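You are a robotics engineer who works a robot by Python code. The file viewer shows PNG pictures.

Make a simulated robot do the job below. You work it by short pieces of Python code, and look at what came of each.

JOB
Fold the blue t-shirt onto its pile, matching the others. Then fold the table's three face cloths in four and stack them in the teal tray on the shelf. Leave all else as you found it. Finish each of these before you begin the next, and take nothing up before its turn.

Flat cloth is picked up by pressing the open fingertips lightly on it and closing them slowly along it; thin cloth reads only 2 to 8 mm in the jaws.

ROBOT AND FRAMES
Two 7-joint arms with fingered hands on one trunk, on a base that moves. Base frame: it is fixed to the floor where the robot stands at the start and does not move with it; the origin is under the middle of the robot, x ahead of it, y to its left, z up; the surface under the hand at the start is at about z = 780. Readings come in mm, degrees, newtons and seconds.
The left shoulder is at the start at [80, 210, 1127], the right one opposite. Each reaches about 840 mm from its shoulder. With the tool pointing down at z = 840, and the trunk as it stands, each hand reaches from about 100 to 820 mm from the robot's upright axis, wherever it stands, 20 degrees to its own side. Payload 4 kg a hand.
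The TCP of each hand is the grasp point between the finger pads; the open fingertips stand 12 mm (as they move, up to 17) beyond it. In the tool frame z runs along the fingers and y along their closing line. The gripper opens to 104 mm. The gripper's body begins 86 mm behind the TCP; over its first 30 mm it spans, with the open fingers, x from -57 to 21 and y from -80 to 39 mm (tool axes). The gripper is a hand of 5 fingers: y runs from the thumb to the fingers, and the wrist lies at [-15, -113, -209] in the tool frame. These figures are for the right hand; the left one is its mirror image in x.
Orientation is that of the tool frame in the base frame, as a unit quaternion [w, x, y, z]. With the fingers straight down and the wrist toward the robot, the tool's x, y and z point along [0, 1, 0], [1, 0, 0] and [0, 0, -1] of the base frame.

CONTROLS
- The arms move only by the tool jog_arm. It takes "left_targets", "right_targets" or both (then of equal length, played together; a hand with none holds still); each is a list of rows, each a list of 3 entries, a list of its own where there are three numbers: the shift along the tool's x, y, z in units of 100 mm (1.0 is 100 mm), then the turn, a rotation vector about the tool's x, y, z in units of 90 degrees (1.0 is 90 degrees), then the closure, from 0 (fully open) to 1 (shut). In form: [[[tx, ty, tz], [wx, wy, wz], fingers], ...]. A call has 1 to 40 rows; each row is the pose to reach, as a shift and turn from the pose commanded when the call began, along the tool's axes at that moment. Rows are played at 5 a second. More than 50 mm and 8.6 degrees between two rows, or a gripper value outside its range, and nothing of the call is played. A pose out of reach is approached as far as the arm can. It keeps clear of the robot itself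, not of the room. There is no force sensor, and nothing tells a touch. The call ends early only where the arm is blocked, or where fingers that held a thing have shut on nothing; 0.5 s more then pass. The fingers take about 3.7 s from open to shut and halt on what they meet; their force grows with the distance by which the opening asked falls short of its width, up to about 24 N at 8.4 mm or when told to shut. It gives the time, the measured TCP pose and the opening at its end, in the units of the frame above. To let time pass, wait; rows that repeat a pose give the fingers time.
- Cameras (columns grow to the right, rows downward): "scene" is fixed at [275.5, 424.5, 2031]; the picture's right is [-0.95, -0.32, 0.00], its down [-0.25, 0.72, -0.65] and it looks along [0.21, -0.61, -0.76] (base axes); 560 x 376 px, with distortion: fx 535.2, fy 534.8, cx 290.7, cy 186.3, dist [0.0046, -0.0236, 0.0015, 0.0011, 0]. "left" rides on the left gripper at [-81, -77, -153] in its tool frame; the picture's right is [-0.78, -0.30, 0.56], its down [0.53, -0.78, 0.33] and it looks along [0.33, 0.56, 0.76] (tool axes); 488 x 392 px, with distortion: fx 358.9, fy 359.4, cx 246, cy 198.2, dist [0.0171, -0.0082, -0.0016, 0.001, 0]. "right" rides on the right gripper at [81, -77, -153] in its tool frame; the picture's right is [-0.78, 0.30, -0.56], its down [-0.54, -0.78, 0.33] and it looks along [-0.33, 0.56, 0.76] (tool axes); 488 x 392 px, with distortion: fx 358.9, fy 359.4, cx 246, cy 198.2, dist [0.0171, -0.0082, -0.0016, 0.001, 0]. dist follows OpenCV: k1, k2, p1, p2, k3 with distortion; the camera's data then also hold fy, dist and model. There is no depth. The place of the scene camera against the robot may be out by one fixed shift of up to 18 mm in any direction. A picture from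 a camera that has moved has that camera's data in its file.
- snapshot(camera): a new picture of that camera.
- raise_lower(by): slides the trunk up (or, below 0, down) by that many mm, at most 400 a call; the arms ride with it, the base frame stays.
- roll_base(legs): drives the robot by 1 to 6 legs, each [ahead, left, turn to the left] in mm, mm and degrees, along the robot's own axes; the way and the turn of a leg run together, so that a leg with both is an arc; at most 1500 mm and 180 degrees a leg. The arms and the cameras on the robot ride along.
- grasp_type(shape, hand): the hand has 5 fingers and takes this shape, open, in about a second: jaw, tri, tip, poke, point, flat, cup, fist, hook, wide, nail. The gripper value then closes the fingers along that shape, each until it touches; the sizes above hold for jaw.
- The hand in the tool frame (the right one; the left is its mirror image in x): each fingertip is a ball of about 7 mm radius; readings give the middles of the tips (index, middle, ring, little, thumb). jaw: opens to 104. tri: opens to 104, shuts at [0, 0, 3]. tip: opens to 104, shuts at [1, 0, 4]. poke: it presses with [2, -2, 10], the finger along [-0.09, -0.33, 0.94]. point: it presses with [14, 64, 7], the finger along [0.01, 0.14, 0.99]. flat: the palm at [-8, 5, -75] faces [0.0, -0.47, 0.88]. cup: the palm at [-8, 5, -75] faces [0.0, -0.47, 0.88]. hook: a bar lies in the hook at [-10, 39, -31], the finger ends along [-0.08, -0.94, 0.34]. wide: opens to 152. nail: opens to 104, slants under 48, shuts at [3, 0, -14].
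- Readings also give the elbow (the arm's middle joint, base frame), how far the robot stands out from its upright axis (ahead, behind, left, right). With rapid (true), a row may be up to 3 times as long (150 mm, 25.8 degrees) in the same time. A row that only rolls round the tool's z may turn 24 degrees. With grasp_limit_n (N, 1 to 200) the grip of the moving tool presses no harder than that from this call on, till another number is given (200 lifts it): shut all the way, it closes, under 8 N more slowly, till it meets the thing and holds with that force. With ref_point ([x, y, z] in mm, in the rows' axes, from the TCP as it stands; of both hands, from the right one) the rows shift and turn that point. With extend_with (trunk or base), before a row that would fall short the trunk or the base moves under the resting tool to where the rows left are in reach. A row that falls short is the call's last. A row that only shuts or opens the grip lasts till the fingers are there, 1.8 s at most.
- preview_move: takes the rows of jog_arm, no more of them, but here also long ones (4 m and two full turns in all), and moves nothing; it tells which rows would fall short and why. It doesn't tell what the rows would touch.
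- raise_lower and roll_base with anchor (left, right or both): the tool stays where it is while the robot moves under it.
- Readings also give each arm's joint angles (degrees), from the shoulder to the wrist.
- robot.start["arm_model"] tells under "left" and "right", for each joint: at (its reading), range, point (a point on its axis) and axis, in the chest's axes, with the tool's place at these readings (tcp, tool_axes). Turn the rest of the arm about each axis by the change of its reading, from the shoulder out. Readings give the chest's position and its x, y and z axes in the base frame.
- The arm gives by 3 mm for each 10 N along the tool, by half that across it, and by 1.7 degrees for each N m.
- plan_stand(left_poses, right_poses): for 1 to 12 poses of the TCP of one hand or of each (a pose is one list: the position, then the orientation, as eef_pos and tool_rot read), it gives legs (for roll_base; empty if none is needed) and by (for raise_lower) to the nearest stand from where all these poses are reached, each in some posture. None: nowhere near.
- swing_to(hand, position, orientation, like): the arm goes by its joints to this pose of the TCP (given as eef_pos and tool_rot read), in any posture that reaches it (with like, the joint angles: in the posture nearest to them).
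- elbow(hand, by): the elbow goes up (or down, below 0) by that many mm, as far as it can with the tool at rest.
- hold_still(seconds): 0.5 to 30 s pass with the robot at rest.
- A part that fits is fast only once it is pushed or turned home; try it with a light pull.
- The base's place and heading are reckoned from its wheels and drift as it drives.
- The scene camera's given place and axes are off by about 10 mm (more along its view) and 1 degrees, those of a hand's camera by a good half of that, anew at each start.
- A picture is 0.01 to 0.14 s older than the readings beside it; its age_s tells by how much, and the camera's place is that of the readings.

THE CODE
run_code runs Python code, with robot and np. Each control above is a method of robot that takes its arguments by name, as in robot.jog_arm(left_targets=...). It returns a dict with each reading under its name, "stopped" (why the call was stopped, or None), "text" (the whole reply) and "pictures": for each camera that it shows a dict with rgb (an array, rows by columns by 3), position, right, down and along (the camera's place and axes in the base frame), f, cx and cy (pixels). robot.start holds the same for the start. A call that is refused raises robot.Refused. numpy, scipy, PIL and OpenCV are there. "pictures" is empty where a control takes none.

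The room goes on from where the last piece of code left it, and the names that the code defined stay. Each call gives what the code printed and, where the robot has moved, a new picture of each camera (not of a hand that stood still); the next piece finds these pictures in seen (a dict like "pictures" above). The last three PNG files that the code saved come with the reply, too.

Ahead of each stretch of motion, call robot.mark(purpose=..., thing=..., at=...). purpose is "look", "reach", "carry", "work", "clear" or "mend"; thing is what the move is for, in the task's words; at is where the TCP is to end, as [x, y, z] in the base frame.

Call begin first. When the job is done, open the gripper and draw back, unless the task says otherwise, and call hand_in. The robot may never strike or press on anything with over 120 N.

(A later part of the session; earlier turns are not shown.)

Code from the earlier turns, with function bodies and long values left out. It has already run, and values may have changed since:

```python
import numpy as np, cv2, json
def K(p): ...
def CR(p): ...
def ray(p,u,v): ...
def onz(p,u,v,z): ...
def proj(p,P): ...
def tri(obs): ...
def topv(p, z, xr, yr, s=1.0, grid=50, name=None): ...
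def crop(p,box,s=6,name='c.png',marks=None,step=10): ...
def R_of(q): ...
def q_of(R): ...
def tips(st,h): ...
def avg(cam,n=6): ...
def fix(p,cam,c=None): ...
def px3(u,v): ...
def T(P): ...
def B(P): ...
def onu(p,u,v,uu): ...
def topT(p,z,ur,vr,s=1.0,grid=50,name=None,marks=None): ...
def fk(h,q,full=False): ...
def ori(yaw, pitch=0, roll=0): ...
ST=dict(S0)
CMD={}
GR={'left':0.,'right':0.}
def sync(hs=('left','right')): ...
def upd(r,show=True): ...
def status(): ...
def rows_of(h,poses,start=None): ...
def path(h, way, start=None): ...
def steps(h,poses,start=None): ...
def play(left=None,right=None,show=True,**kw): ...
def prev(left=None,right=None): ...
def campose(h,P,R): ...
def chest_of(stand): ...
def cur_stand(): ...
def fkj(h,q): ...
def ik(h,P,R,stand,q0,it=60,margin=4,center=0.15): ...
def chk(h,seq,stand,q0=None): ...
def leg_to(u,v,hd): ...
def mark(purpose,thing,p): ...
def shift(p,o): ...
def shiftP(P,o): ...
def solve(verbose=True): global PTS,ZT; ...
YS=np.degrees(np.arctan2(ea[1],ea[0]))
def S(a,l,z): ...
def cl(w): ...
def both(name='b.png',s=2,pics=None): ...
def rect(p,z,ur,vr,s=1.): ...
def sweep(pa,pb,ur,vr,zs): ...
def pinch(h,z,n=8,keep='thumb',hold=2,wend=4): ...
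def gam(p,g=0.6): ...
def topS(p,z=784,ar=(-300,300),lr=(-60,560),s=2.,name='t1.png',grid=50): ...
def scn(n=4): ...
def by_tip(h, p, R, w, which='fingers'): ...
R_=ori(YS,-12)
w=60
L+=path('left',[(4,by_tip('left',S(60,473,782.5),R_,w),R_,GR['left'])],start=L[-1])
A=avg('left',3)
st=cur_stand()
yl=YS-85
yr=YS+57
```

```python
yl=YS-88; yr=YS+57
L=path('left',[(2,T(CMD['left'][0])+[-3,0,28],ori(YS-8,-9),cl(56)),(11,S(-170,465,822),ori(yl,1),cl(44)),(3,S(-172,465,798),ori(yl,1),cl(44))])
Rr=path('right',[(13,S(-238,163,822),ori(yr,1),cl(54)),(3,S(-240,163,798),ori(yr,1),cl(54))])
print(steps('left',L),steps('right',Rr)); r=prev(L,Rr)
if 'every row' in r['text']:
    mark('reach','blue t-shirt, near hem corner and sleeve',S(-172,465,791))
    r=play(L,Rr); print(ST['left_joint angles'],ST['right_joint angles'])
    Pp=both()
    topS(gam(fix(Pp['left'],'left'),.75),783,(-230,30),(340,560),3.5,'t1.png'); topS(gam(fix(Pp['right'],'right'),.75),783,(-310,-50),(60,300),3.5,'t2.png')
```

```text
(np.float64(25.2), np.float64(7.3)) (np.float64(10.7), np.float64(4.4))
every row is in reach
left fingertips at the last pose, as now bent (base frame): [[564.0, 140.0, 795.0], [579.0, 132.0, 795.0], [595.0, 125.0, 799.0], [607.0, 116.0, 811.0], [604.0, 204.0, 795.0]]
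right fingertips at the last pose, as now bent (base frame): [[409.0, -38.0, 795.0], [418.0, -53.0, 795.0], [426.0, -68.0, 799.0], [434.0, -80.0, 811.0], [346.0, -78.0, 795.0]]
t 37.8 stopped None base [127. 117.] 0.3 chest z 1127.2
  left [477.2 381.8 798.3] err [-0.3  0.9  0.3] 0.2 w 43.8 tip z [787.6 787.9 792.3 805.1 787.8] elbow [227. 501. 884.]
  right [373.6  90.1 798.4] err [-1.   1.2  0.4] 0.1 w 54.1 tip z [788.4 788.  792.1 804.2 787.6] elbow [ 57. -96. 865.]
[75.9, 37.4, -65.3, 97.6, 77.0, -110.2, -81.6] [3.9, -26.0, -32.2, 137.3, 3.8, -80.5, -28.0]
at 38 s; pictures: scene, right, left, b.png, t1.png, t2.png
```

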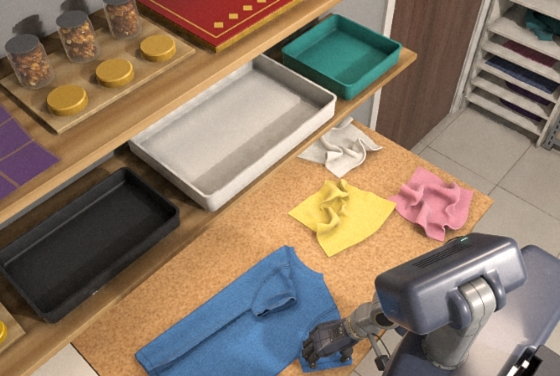

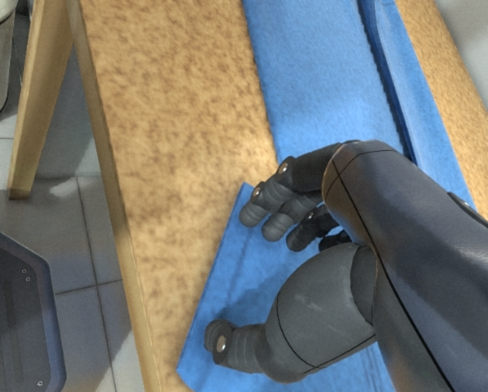

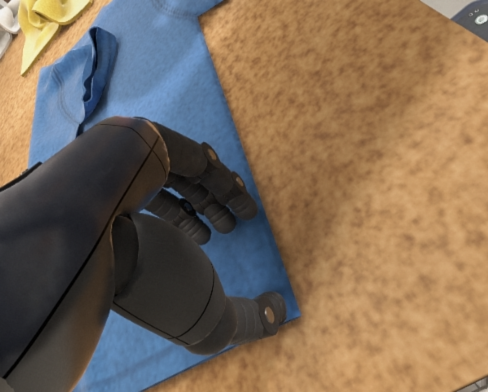

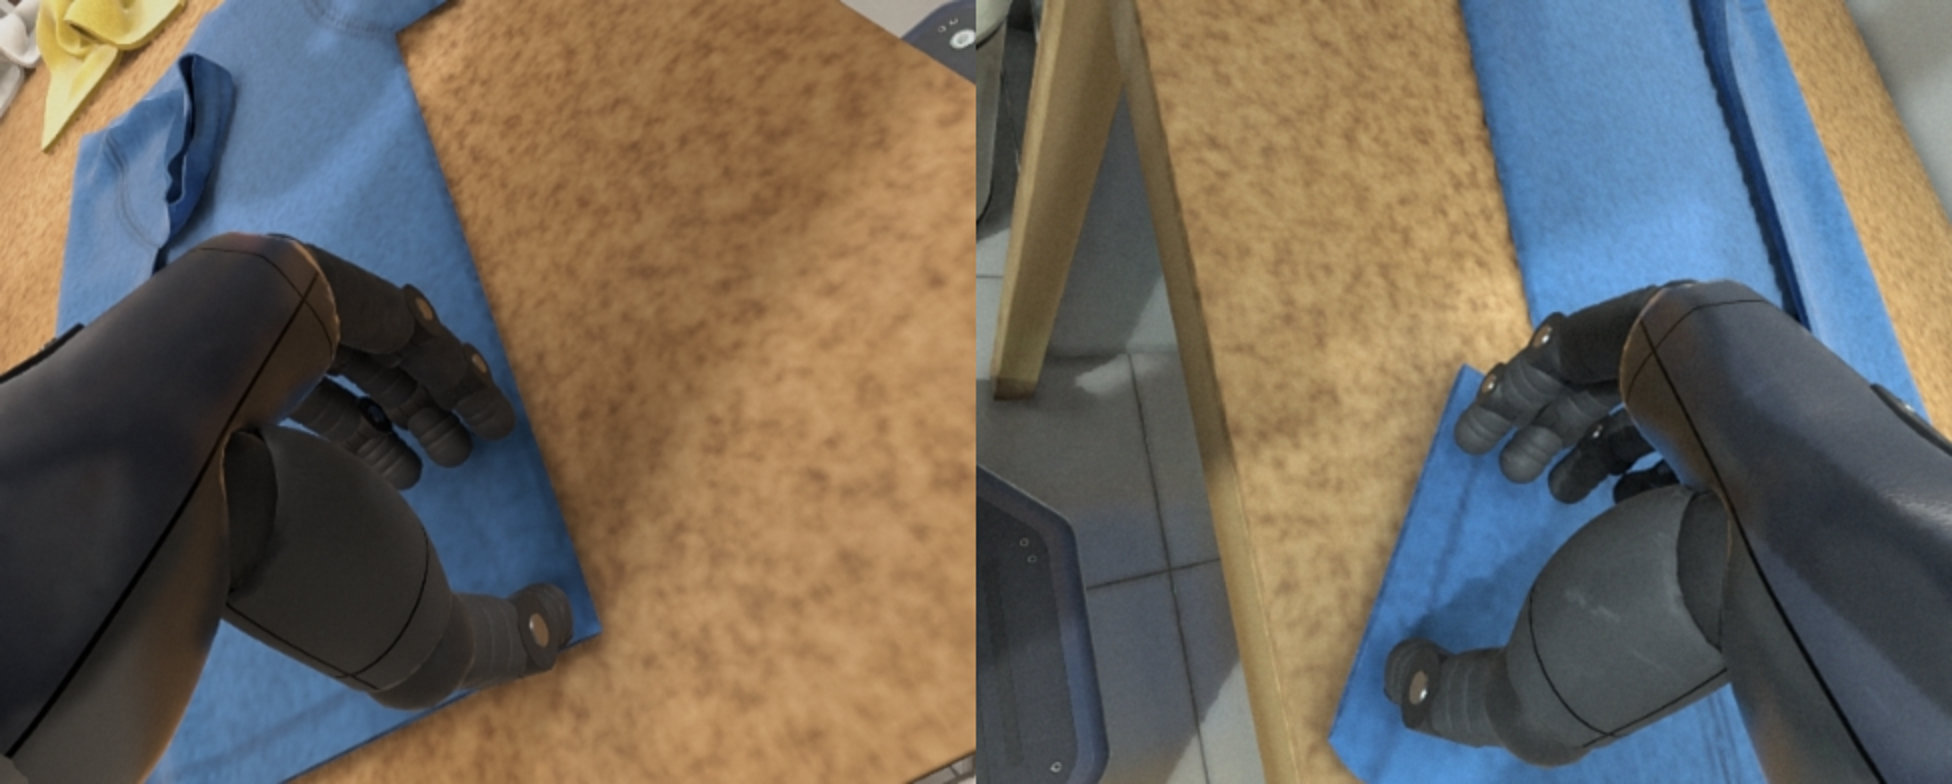

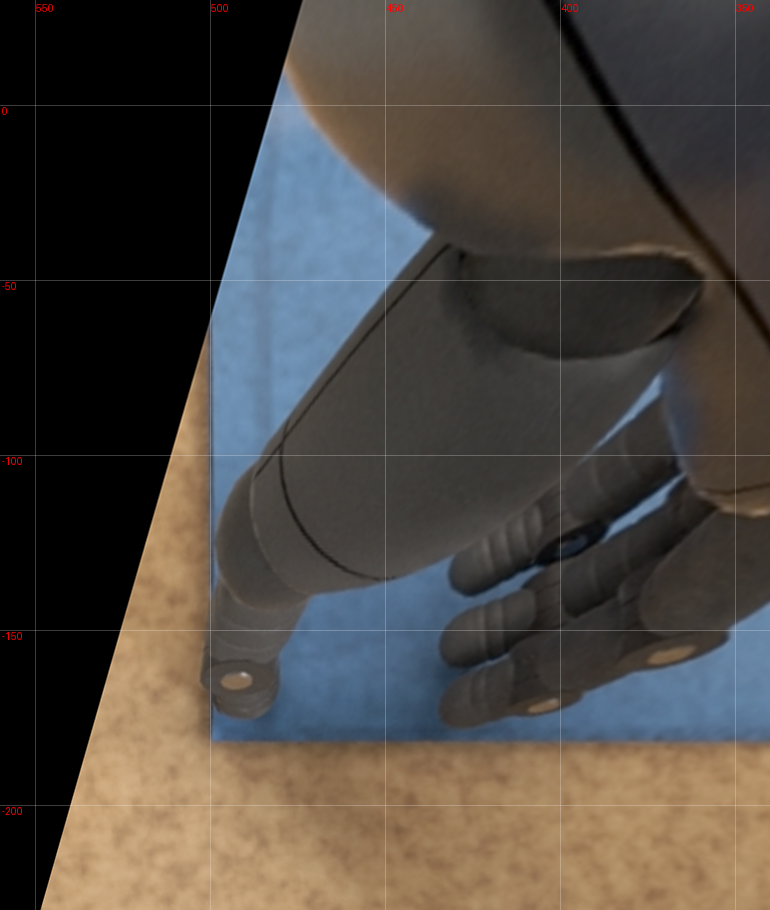

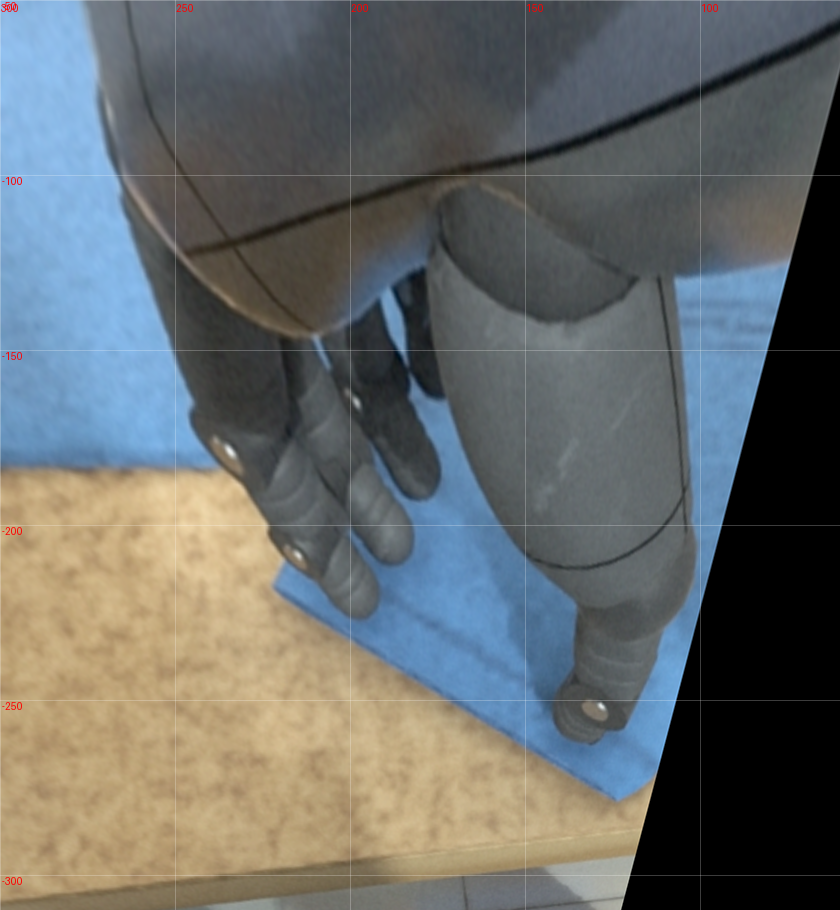

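```python
def press_pinch(h,z,keep,nd=2,hold=2,step=4.8,wend=8,dxy=(0,0)):
    P,R=CMD[h]; g0=GR[h]; w=104.5*(1-g0); y=R[:,1].copy(); y[2]=0; y/=np.linalg.norm(y)
    P1_=P+B([dxy[0],dxy[1],0]); P1_[2]=z
    out=[(P+(P1_-P)*i/nd,R,g0) for i in range(1,nd+1)]
    k={'thumb':-1,'fingers':1,'mid':0}.get(keep,keep); m=int(w//step)
    for i in range(1,m+1):
        wi=w*(1-i/m); out.append((P1_+k*y*(w-max(wi,wend))/2,R,g0+(1-g0)*i/m))
    return out+[out[-1]]*hold
mark('work','blue t-shirt, fold the near side in',S(-36,445,803))
r=play(press_pinch('left',790.3,'fingers'),press_pinch('right',790.3,'mid')); print(ST['left_fingertips'],ST['right_fingertips'])
Pp=both(pics={c:gam(avg(c,3),.7) for c in ('left','right')})
```

```text
t 41.4 stopped None base [127. 117.] 0.3 chest z 1127.5
  left [475.7 363.  792.7] err [-0.3  0.   2.4] 0.3 w 3.9 tip z [781.8 782.6 785.5 798.1 786.3] elbow [219. 528. 906.]
  right [374.2  89.9 792.6] err [-0.5  1.   2.3] 0.3 w 8.5 tip z [781.1 784.  786.2 798.  786.1] elbow [ 51. -95. 869.]
[[-7.7, 10.6, 4.1], [10.5, 6.1, 3.2], [27.4, 5.3, 0.3], [42.7, 6.6, -12.3], [-1.9, 0.9, -0.6]] [[5.8, 12.8, 4.8], [-11.0, 10.5, 1.8], [-28.0, 7.7, -0.4], [-42.2, 10.2, -12.2], [1.0, 0.7, -0.5]]
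at 41 s; pictures: scene, right, left, b.png
```

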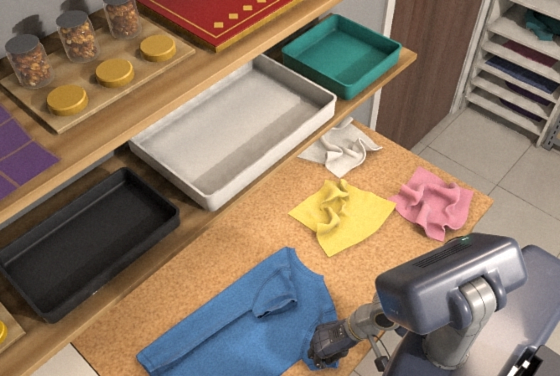

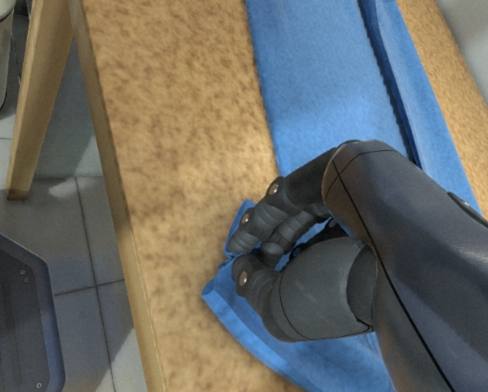

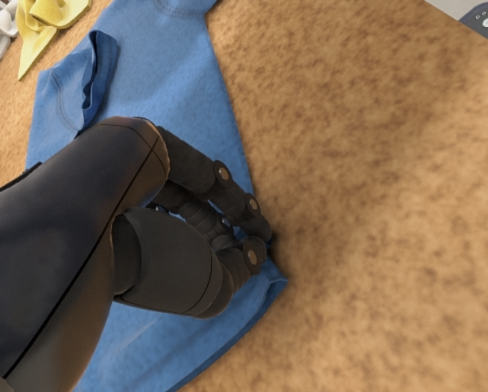

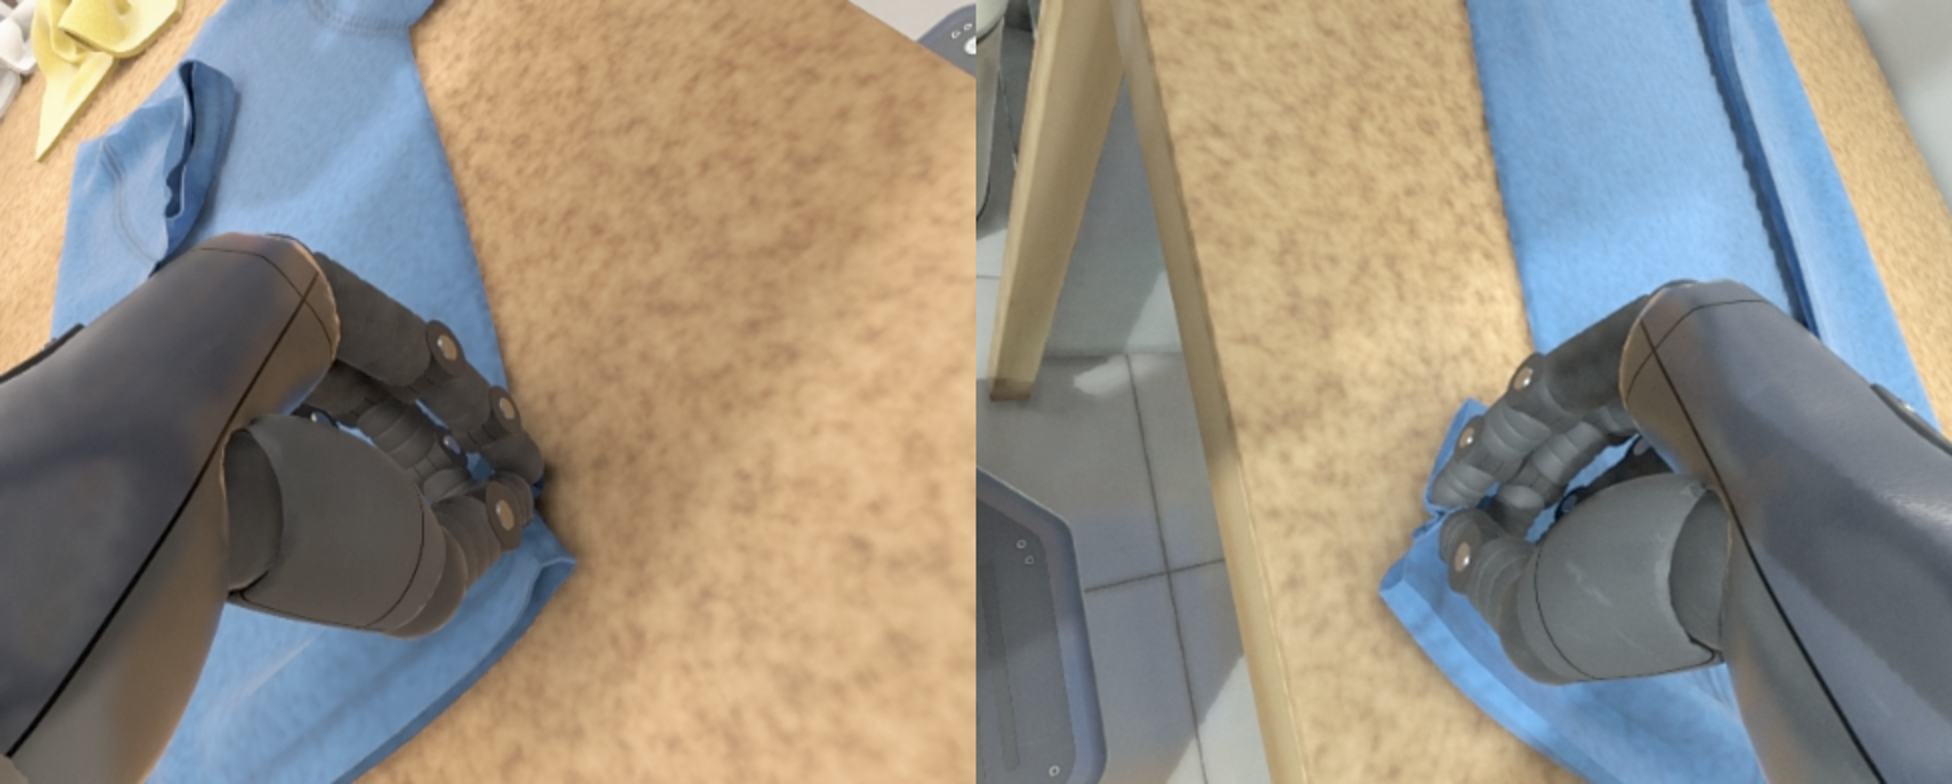

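```python
L=path('left',[(4,S(-158,446,826),ori(yl,1),1),(4,S(-108,447,853),ori(yl,0),1)])
Rr=path('right',[(4,S(-208,162,866),ori(yr+8,1),1),(4,S(-108,161,915),ori(yr+24,0),1)])
print(steps('left',L),steps('right',Rr))
r=play(L,Rr); print(ST['left_fingertips'],ST['right_fingertips'])
Pp=both(pics={c:gam(avg(c,3),.7) for c in ('left','right')})
crop(gam(avg('scene',3),.8),(100,190,390,376),5,'c3.png')
```

```text
(np.float64(19.0), np.float64(0.3)) (np.float64(37.2), np.float64(4.0))
t 44.6 stopped None base [127. 118.] 0.3 chest z 1127.4
  left [538.3 356.1 854.2] err [-0.7  0.6  1.2] 0.1 w 0.3 tip z [842.1 844.  845.9 860.7 849.3] elbow [294. 558. 959.]
  right [504.7  72.8 916.1] err [-0.8  1.3  1.1] 0.1 w 6.5 tip z [905.9 907.3 908.7 921.3 910.4] elbow [ 358. -149.  876.]
[[-5.2, 11.6, 5.1], [10.5, 6.1, 3.2], [27.9, 1.4, 1.3], [42.5, 3.4, -13.5], [-1.2, 5.7, -2.1]] [[3.7, 13.0, 3.2], [-11.0, 10.1, 1.8], [-27.2, 6.2, 0.4], [-42.1, 7.8, -12.2], [-1.1, 0.5, -1.3]]
at 45 s; pictures: scene, right, left, b.png, c3.png
```

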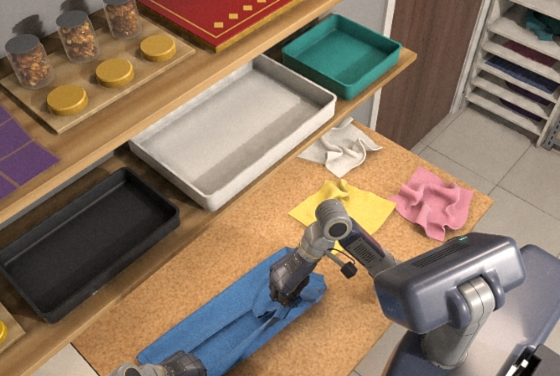

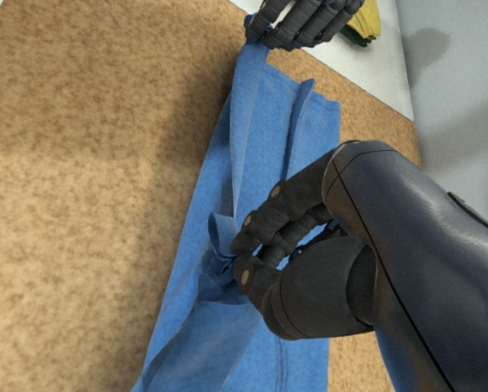

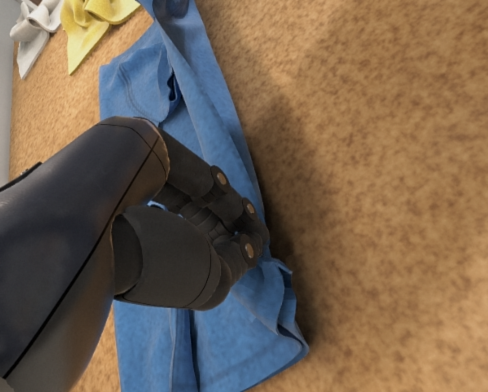

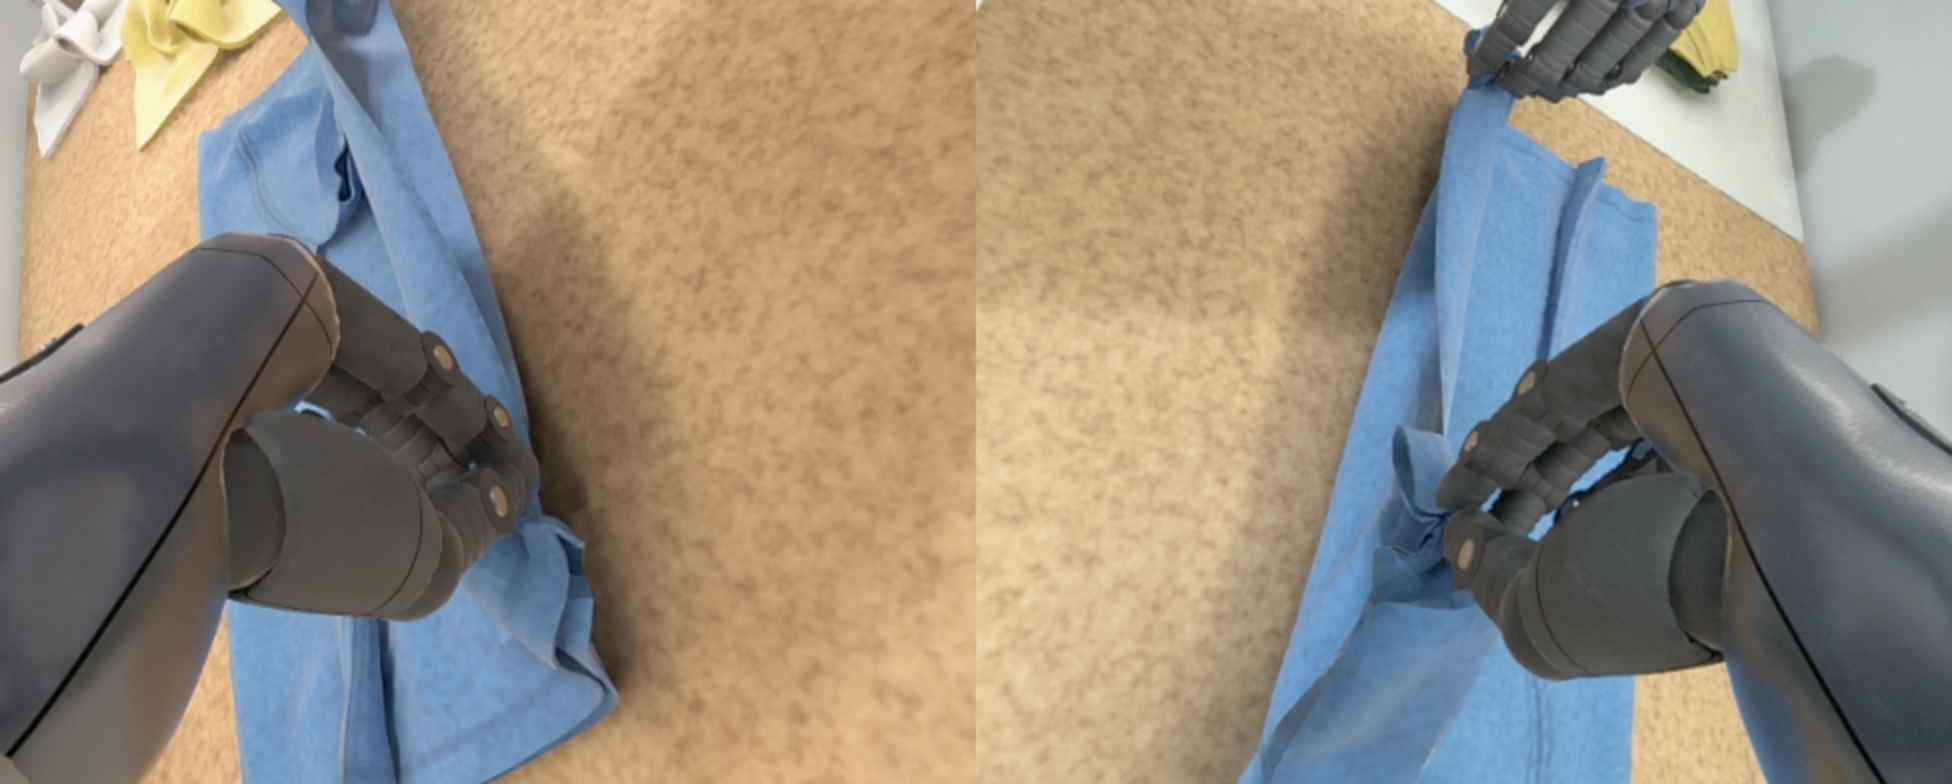

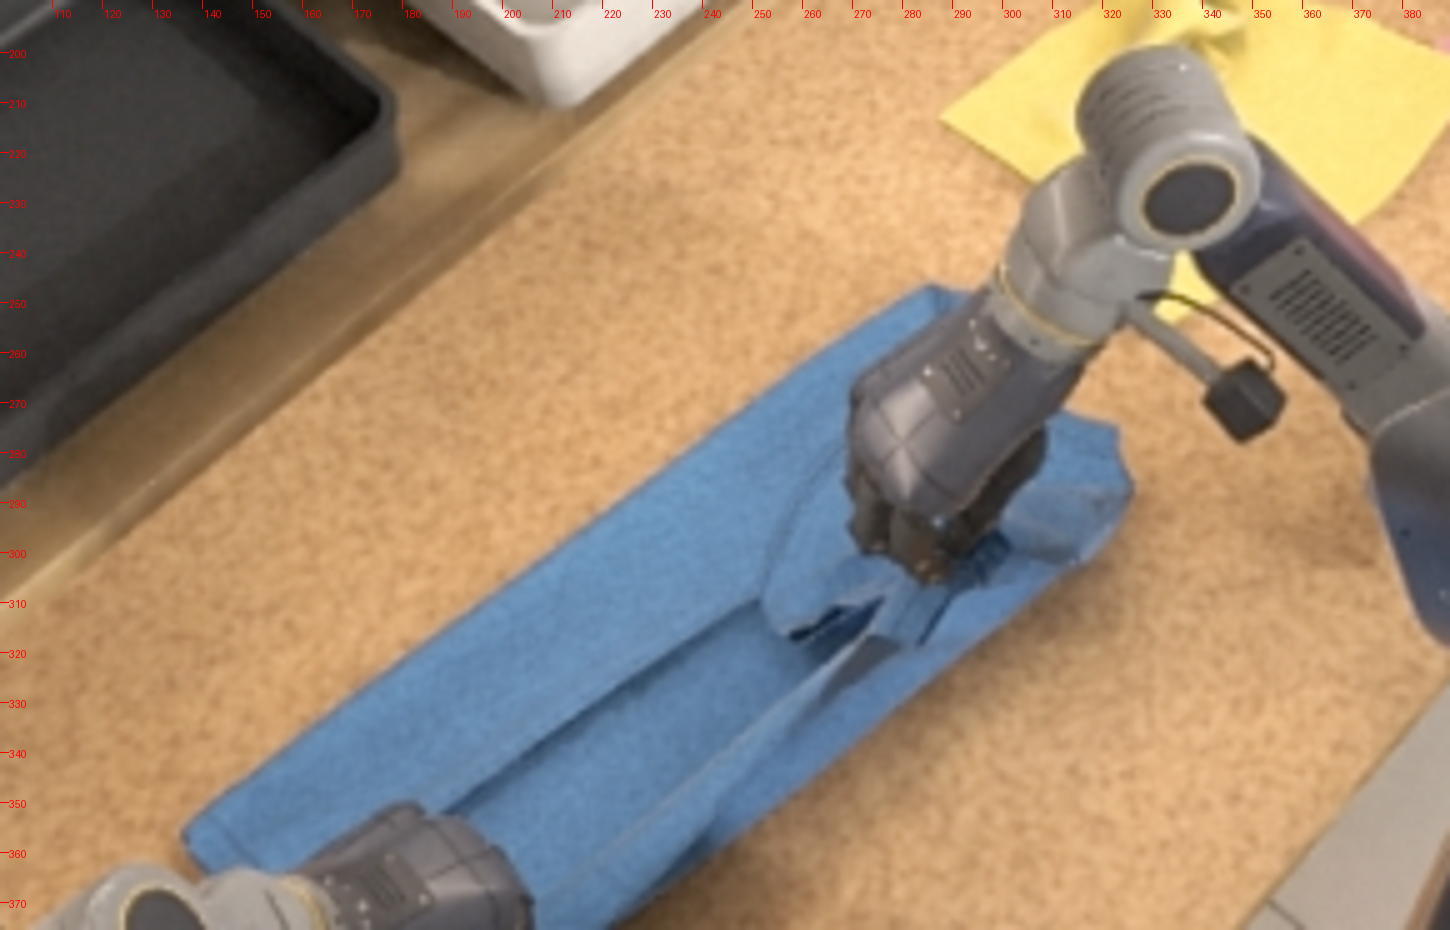

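```python
L=path('left',[(4,S(-68,448,838),ori(yl,0),1),(3,S(-48,449,810),ori(yl,0),1)])
Rr=path('right',[(4,S(-22,160,884),ori(yr+38,0),1),(3,S(14,160,822),ori(yr+48,0),1)])
print(steps('left',L),steps('right',Rr))
r=play(L,Rr); print(ST['left_fingertips'],ST['right_fingertips'])
Pp={c:gam(avg(c,3),.7) for c in ('left','right')}
topS(fix(Pp['left'],'left'),786,(-200,130),(100,560),3,'t1.png'); topS(fix(Pp['right'],'right'),786,(-200,130),(20,520),3,'t2.png'); topS(gam(scn(),.8),786,(-200,150),name='t3.png')
```

```text
(np.float64(14.6), np.float64(0.0)) (np.float64(30.7), np.float64(3.5))
t 46.6 stopped None base [127. 117.] 0.3 chest z 1127.1
  left [597.5 350.9 810.5] err [-1.3  0.4  0.5] 0.1 w 0.3 tip z [798.4 800.3 802.2 817.  805.6] elbow [335. 540. 964.]
  right [625.8  56.6 822.5] err [-0.8  0.3  0.5] 0.2 w 6.3 tip z [812.3 813.7 815.2 827.8 816.8] elbow [ 403. -172.  915.]
[[-5.2, 11.6, 5.1], [10.5, 6.1, 3.2], [27.9, 1.4, 1.3], [42.5, 3.4, -13.5], [-1.2, 5.7, -2.1]] [[3.7, 13.0, 3.2], [-11.0, 10.1, 1.8], [-27.2, 6.2, 0.4], [-42.1, 7.8, -12.2], [-1.1, 0.5, -1.3]]
at 47 s; pictures: scene, right, left, t1.png, t2.png, t3.png
```

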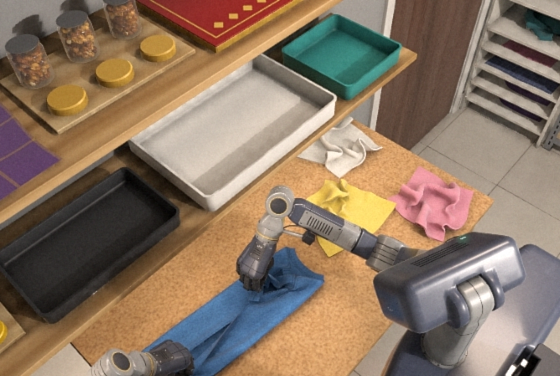

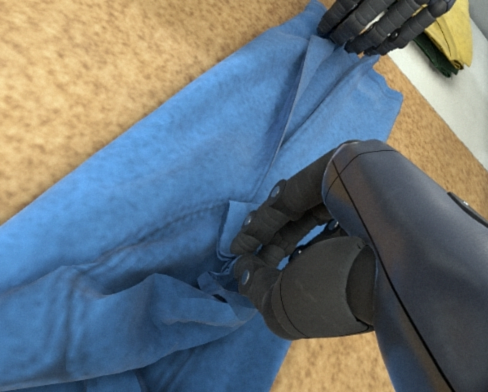

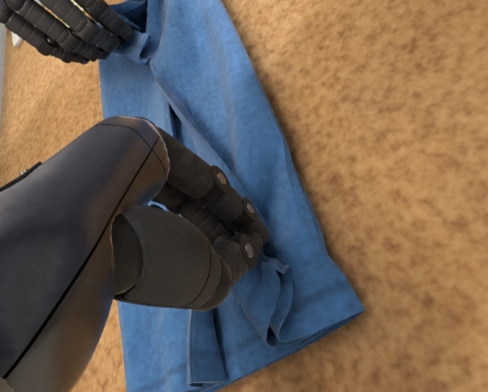

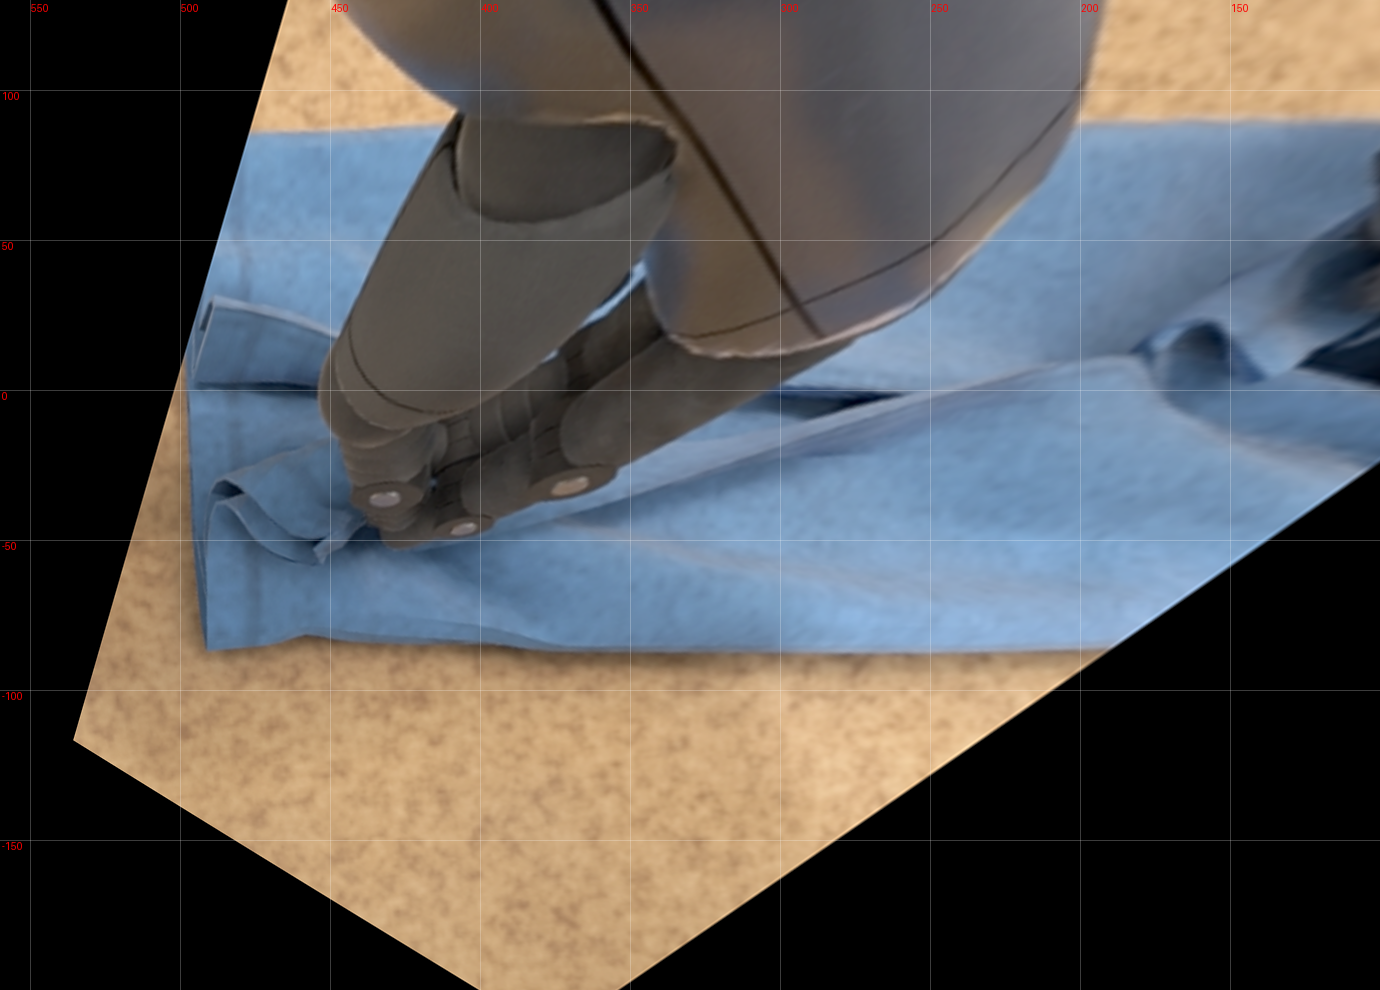

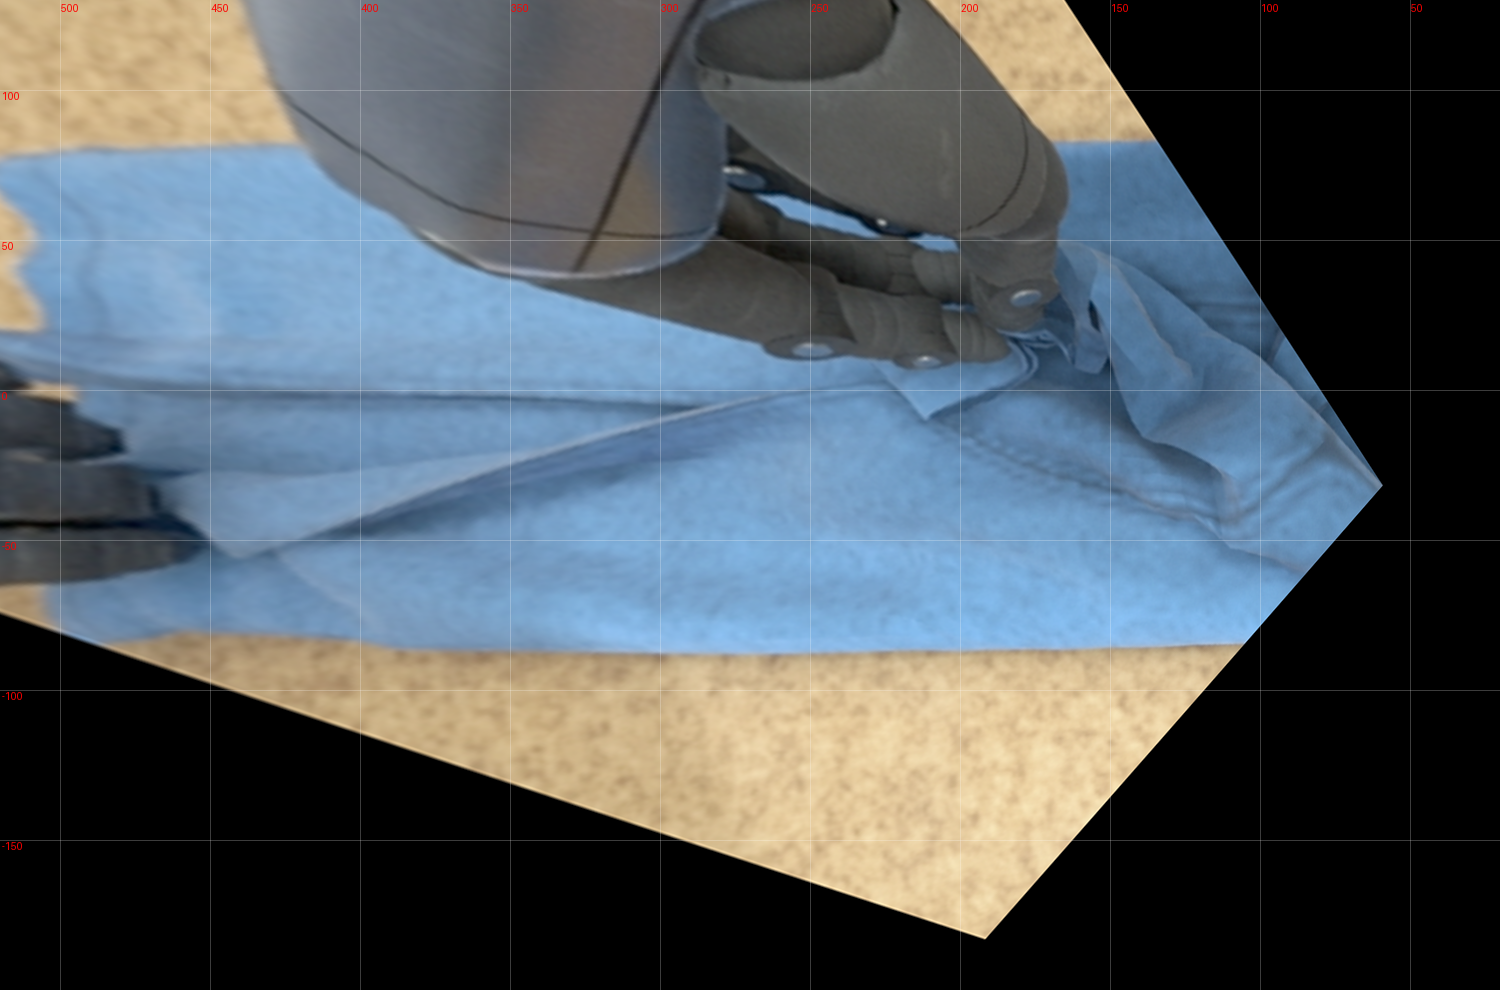

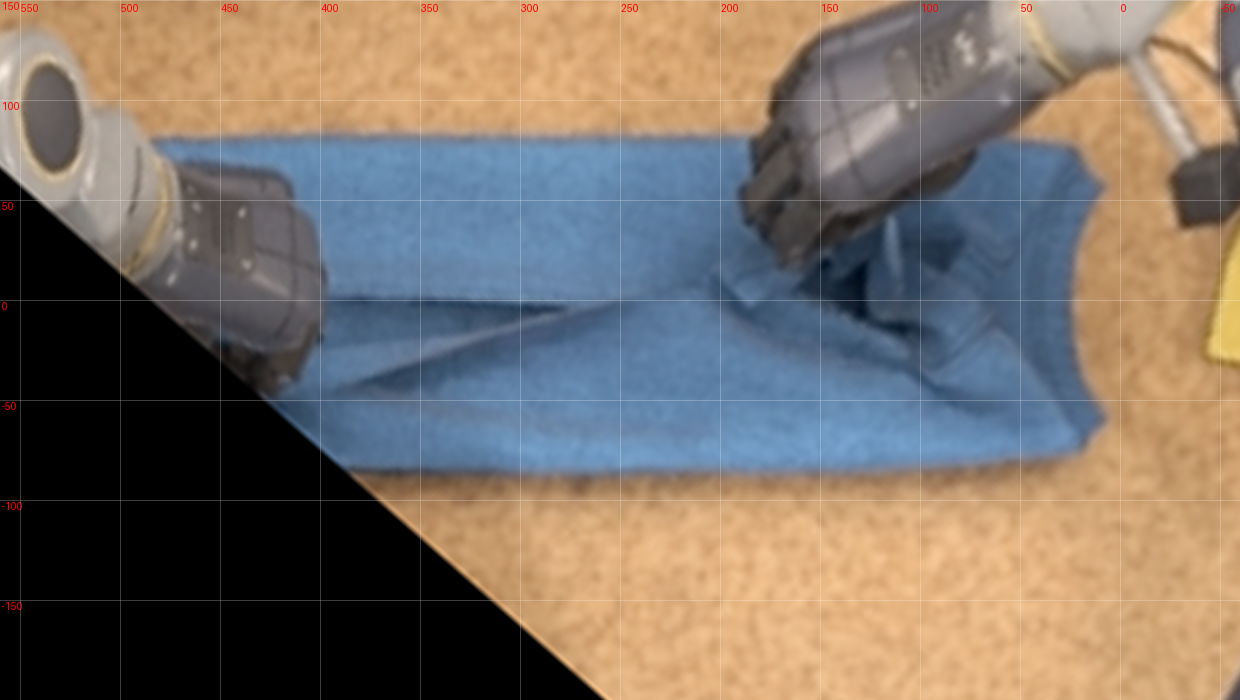

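```python
L=path('left',[(3,S(-74,449,828),ori(yl,0),1),(3,S(-92,449,818),ori(yl,0),1)])
Rr=path('right',[(3,S(-18,160,858),ori(yr+44,0),1),(3,S(-38,160,848),ori(yr+42,0),1)])
r=play(L,Rr)
def views(z=786,ar=(-160,130)):
    Pp={c:gam(avg(c,3),.7) for c in ('left','right')}
    topS(fix(Pp['left'],'left'),z,ar,(100,560),3,'t1.png'); topS(fix(Pp['right'],'right'),z,ar,(-20,520),3,'t2.png'); topS(gam(scn(),.8),z,ar,s=2.5,name='t3.png'); return Pp
Pp=views()
```

```text
t 48.2 stopped None base [127. 117.] 0.3 chest z 1127.1
  left [554.3 356.  818.5] err [-0.8  0.4  0.5] 0.1 w 0.3 tip z [806.4 808.3 810.2 825.  813.6] elbow [298. 548. 949.]
  right [574.4  62.5 848.8] err [-0.5  0.2  0.8] 0.2 w 6.3 tip z [838.6 840.  841.5 854.1 843.1] elbow [ 373. -174.  892.]
at 48 s; pictures: scene, right, left, t1.png, t2.png, t3.png
```

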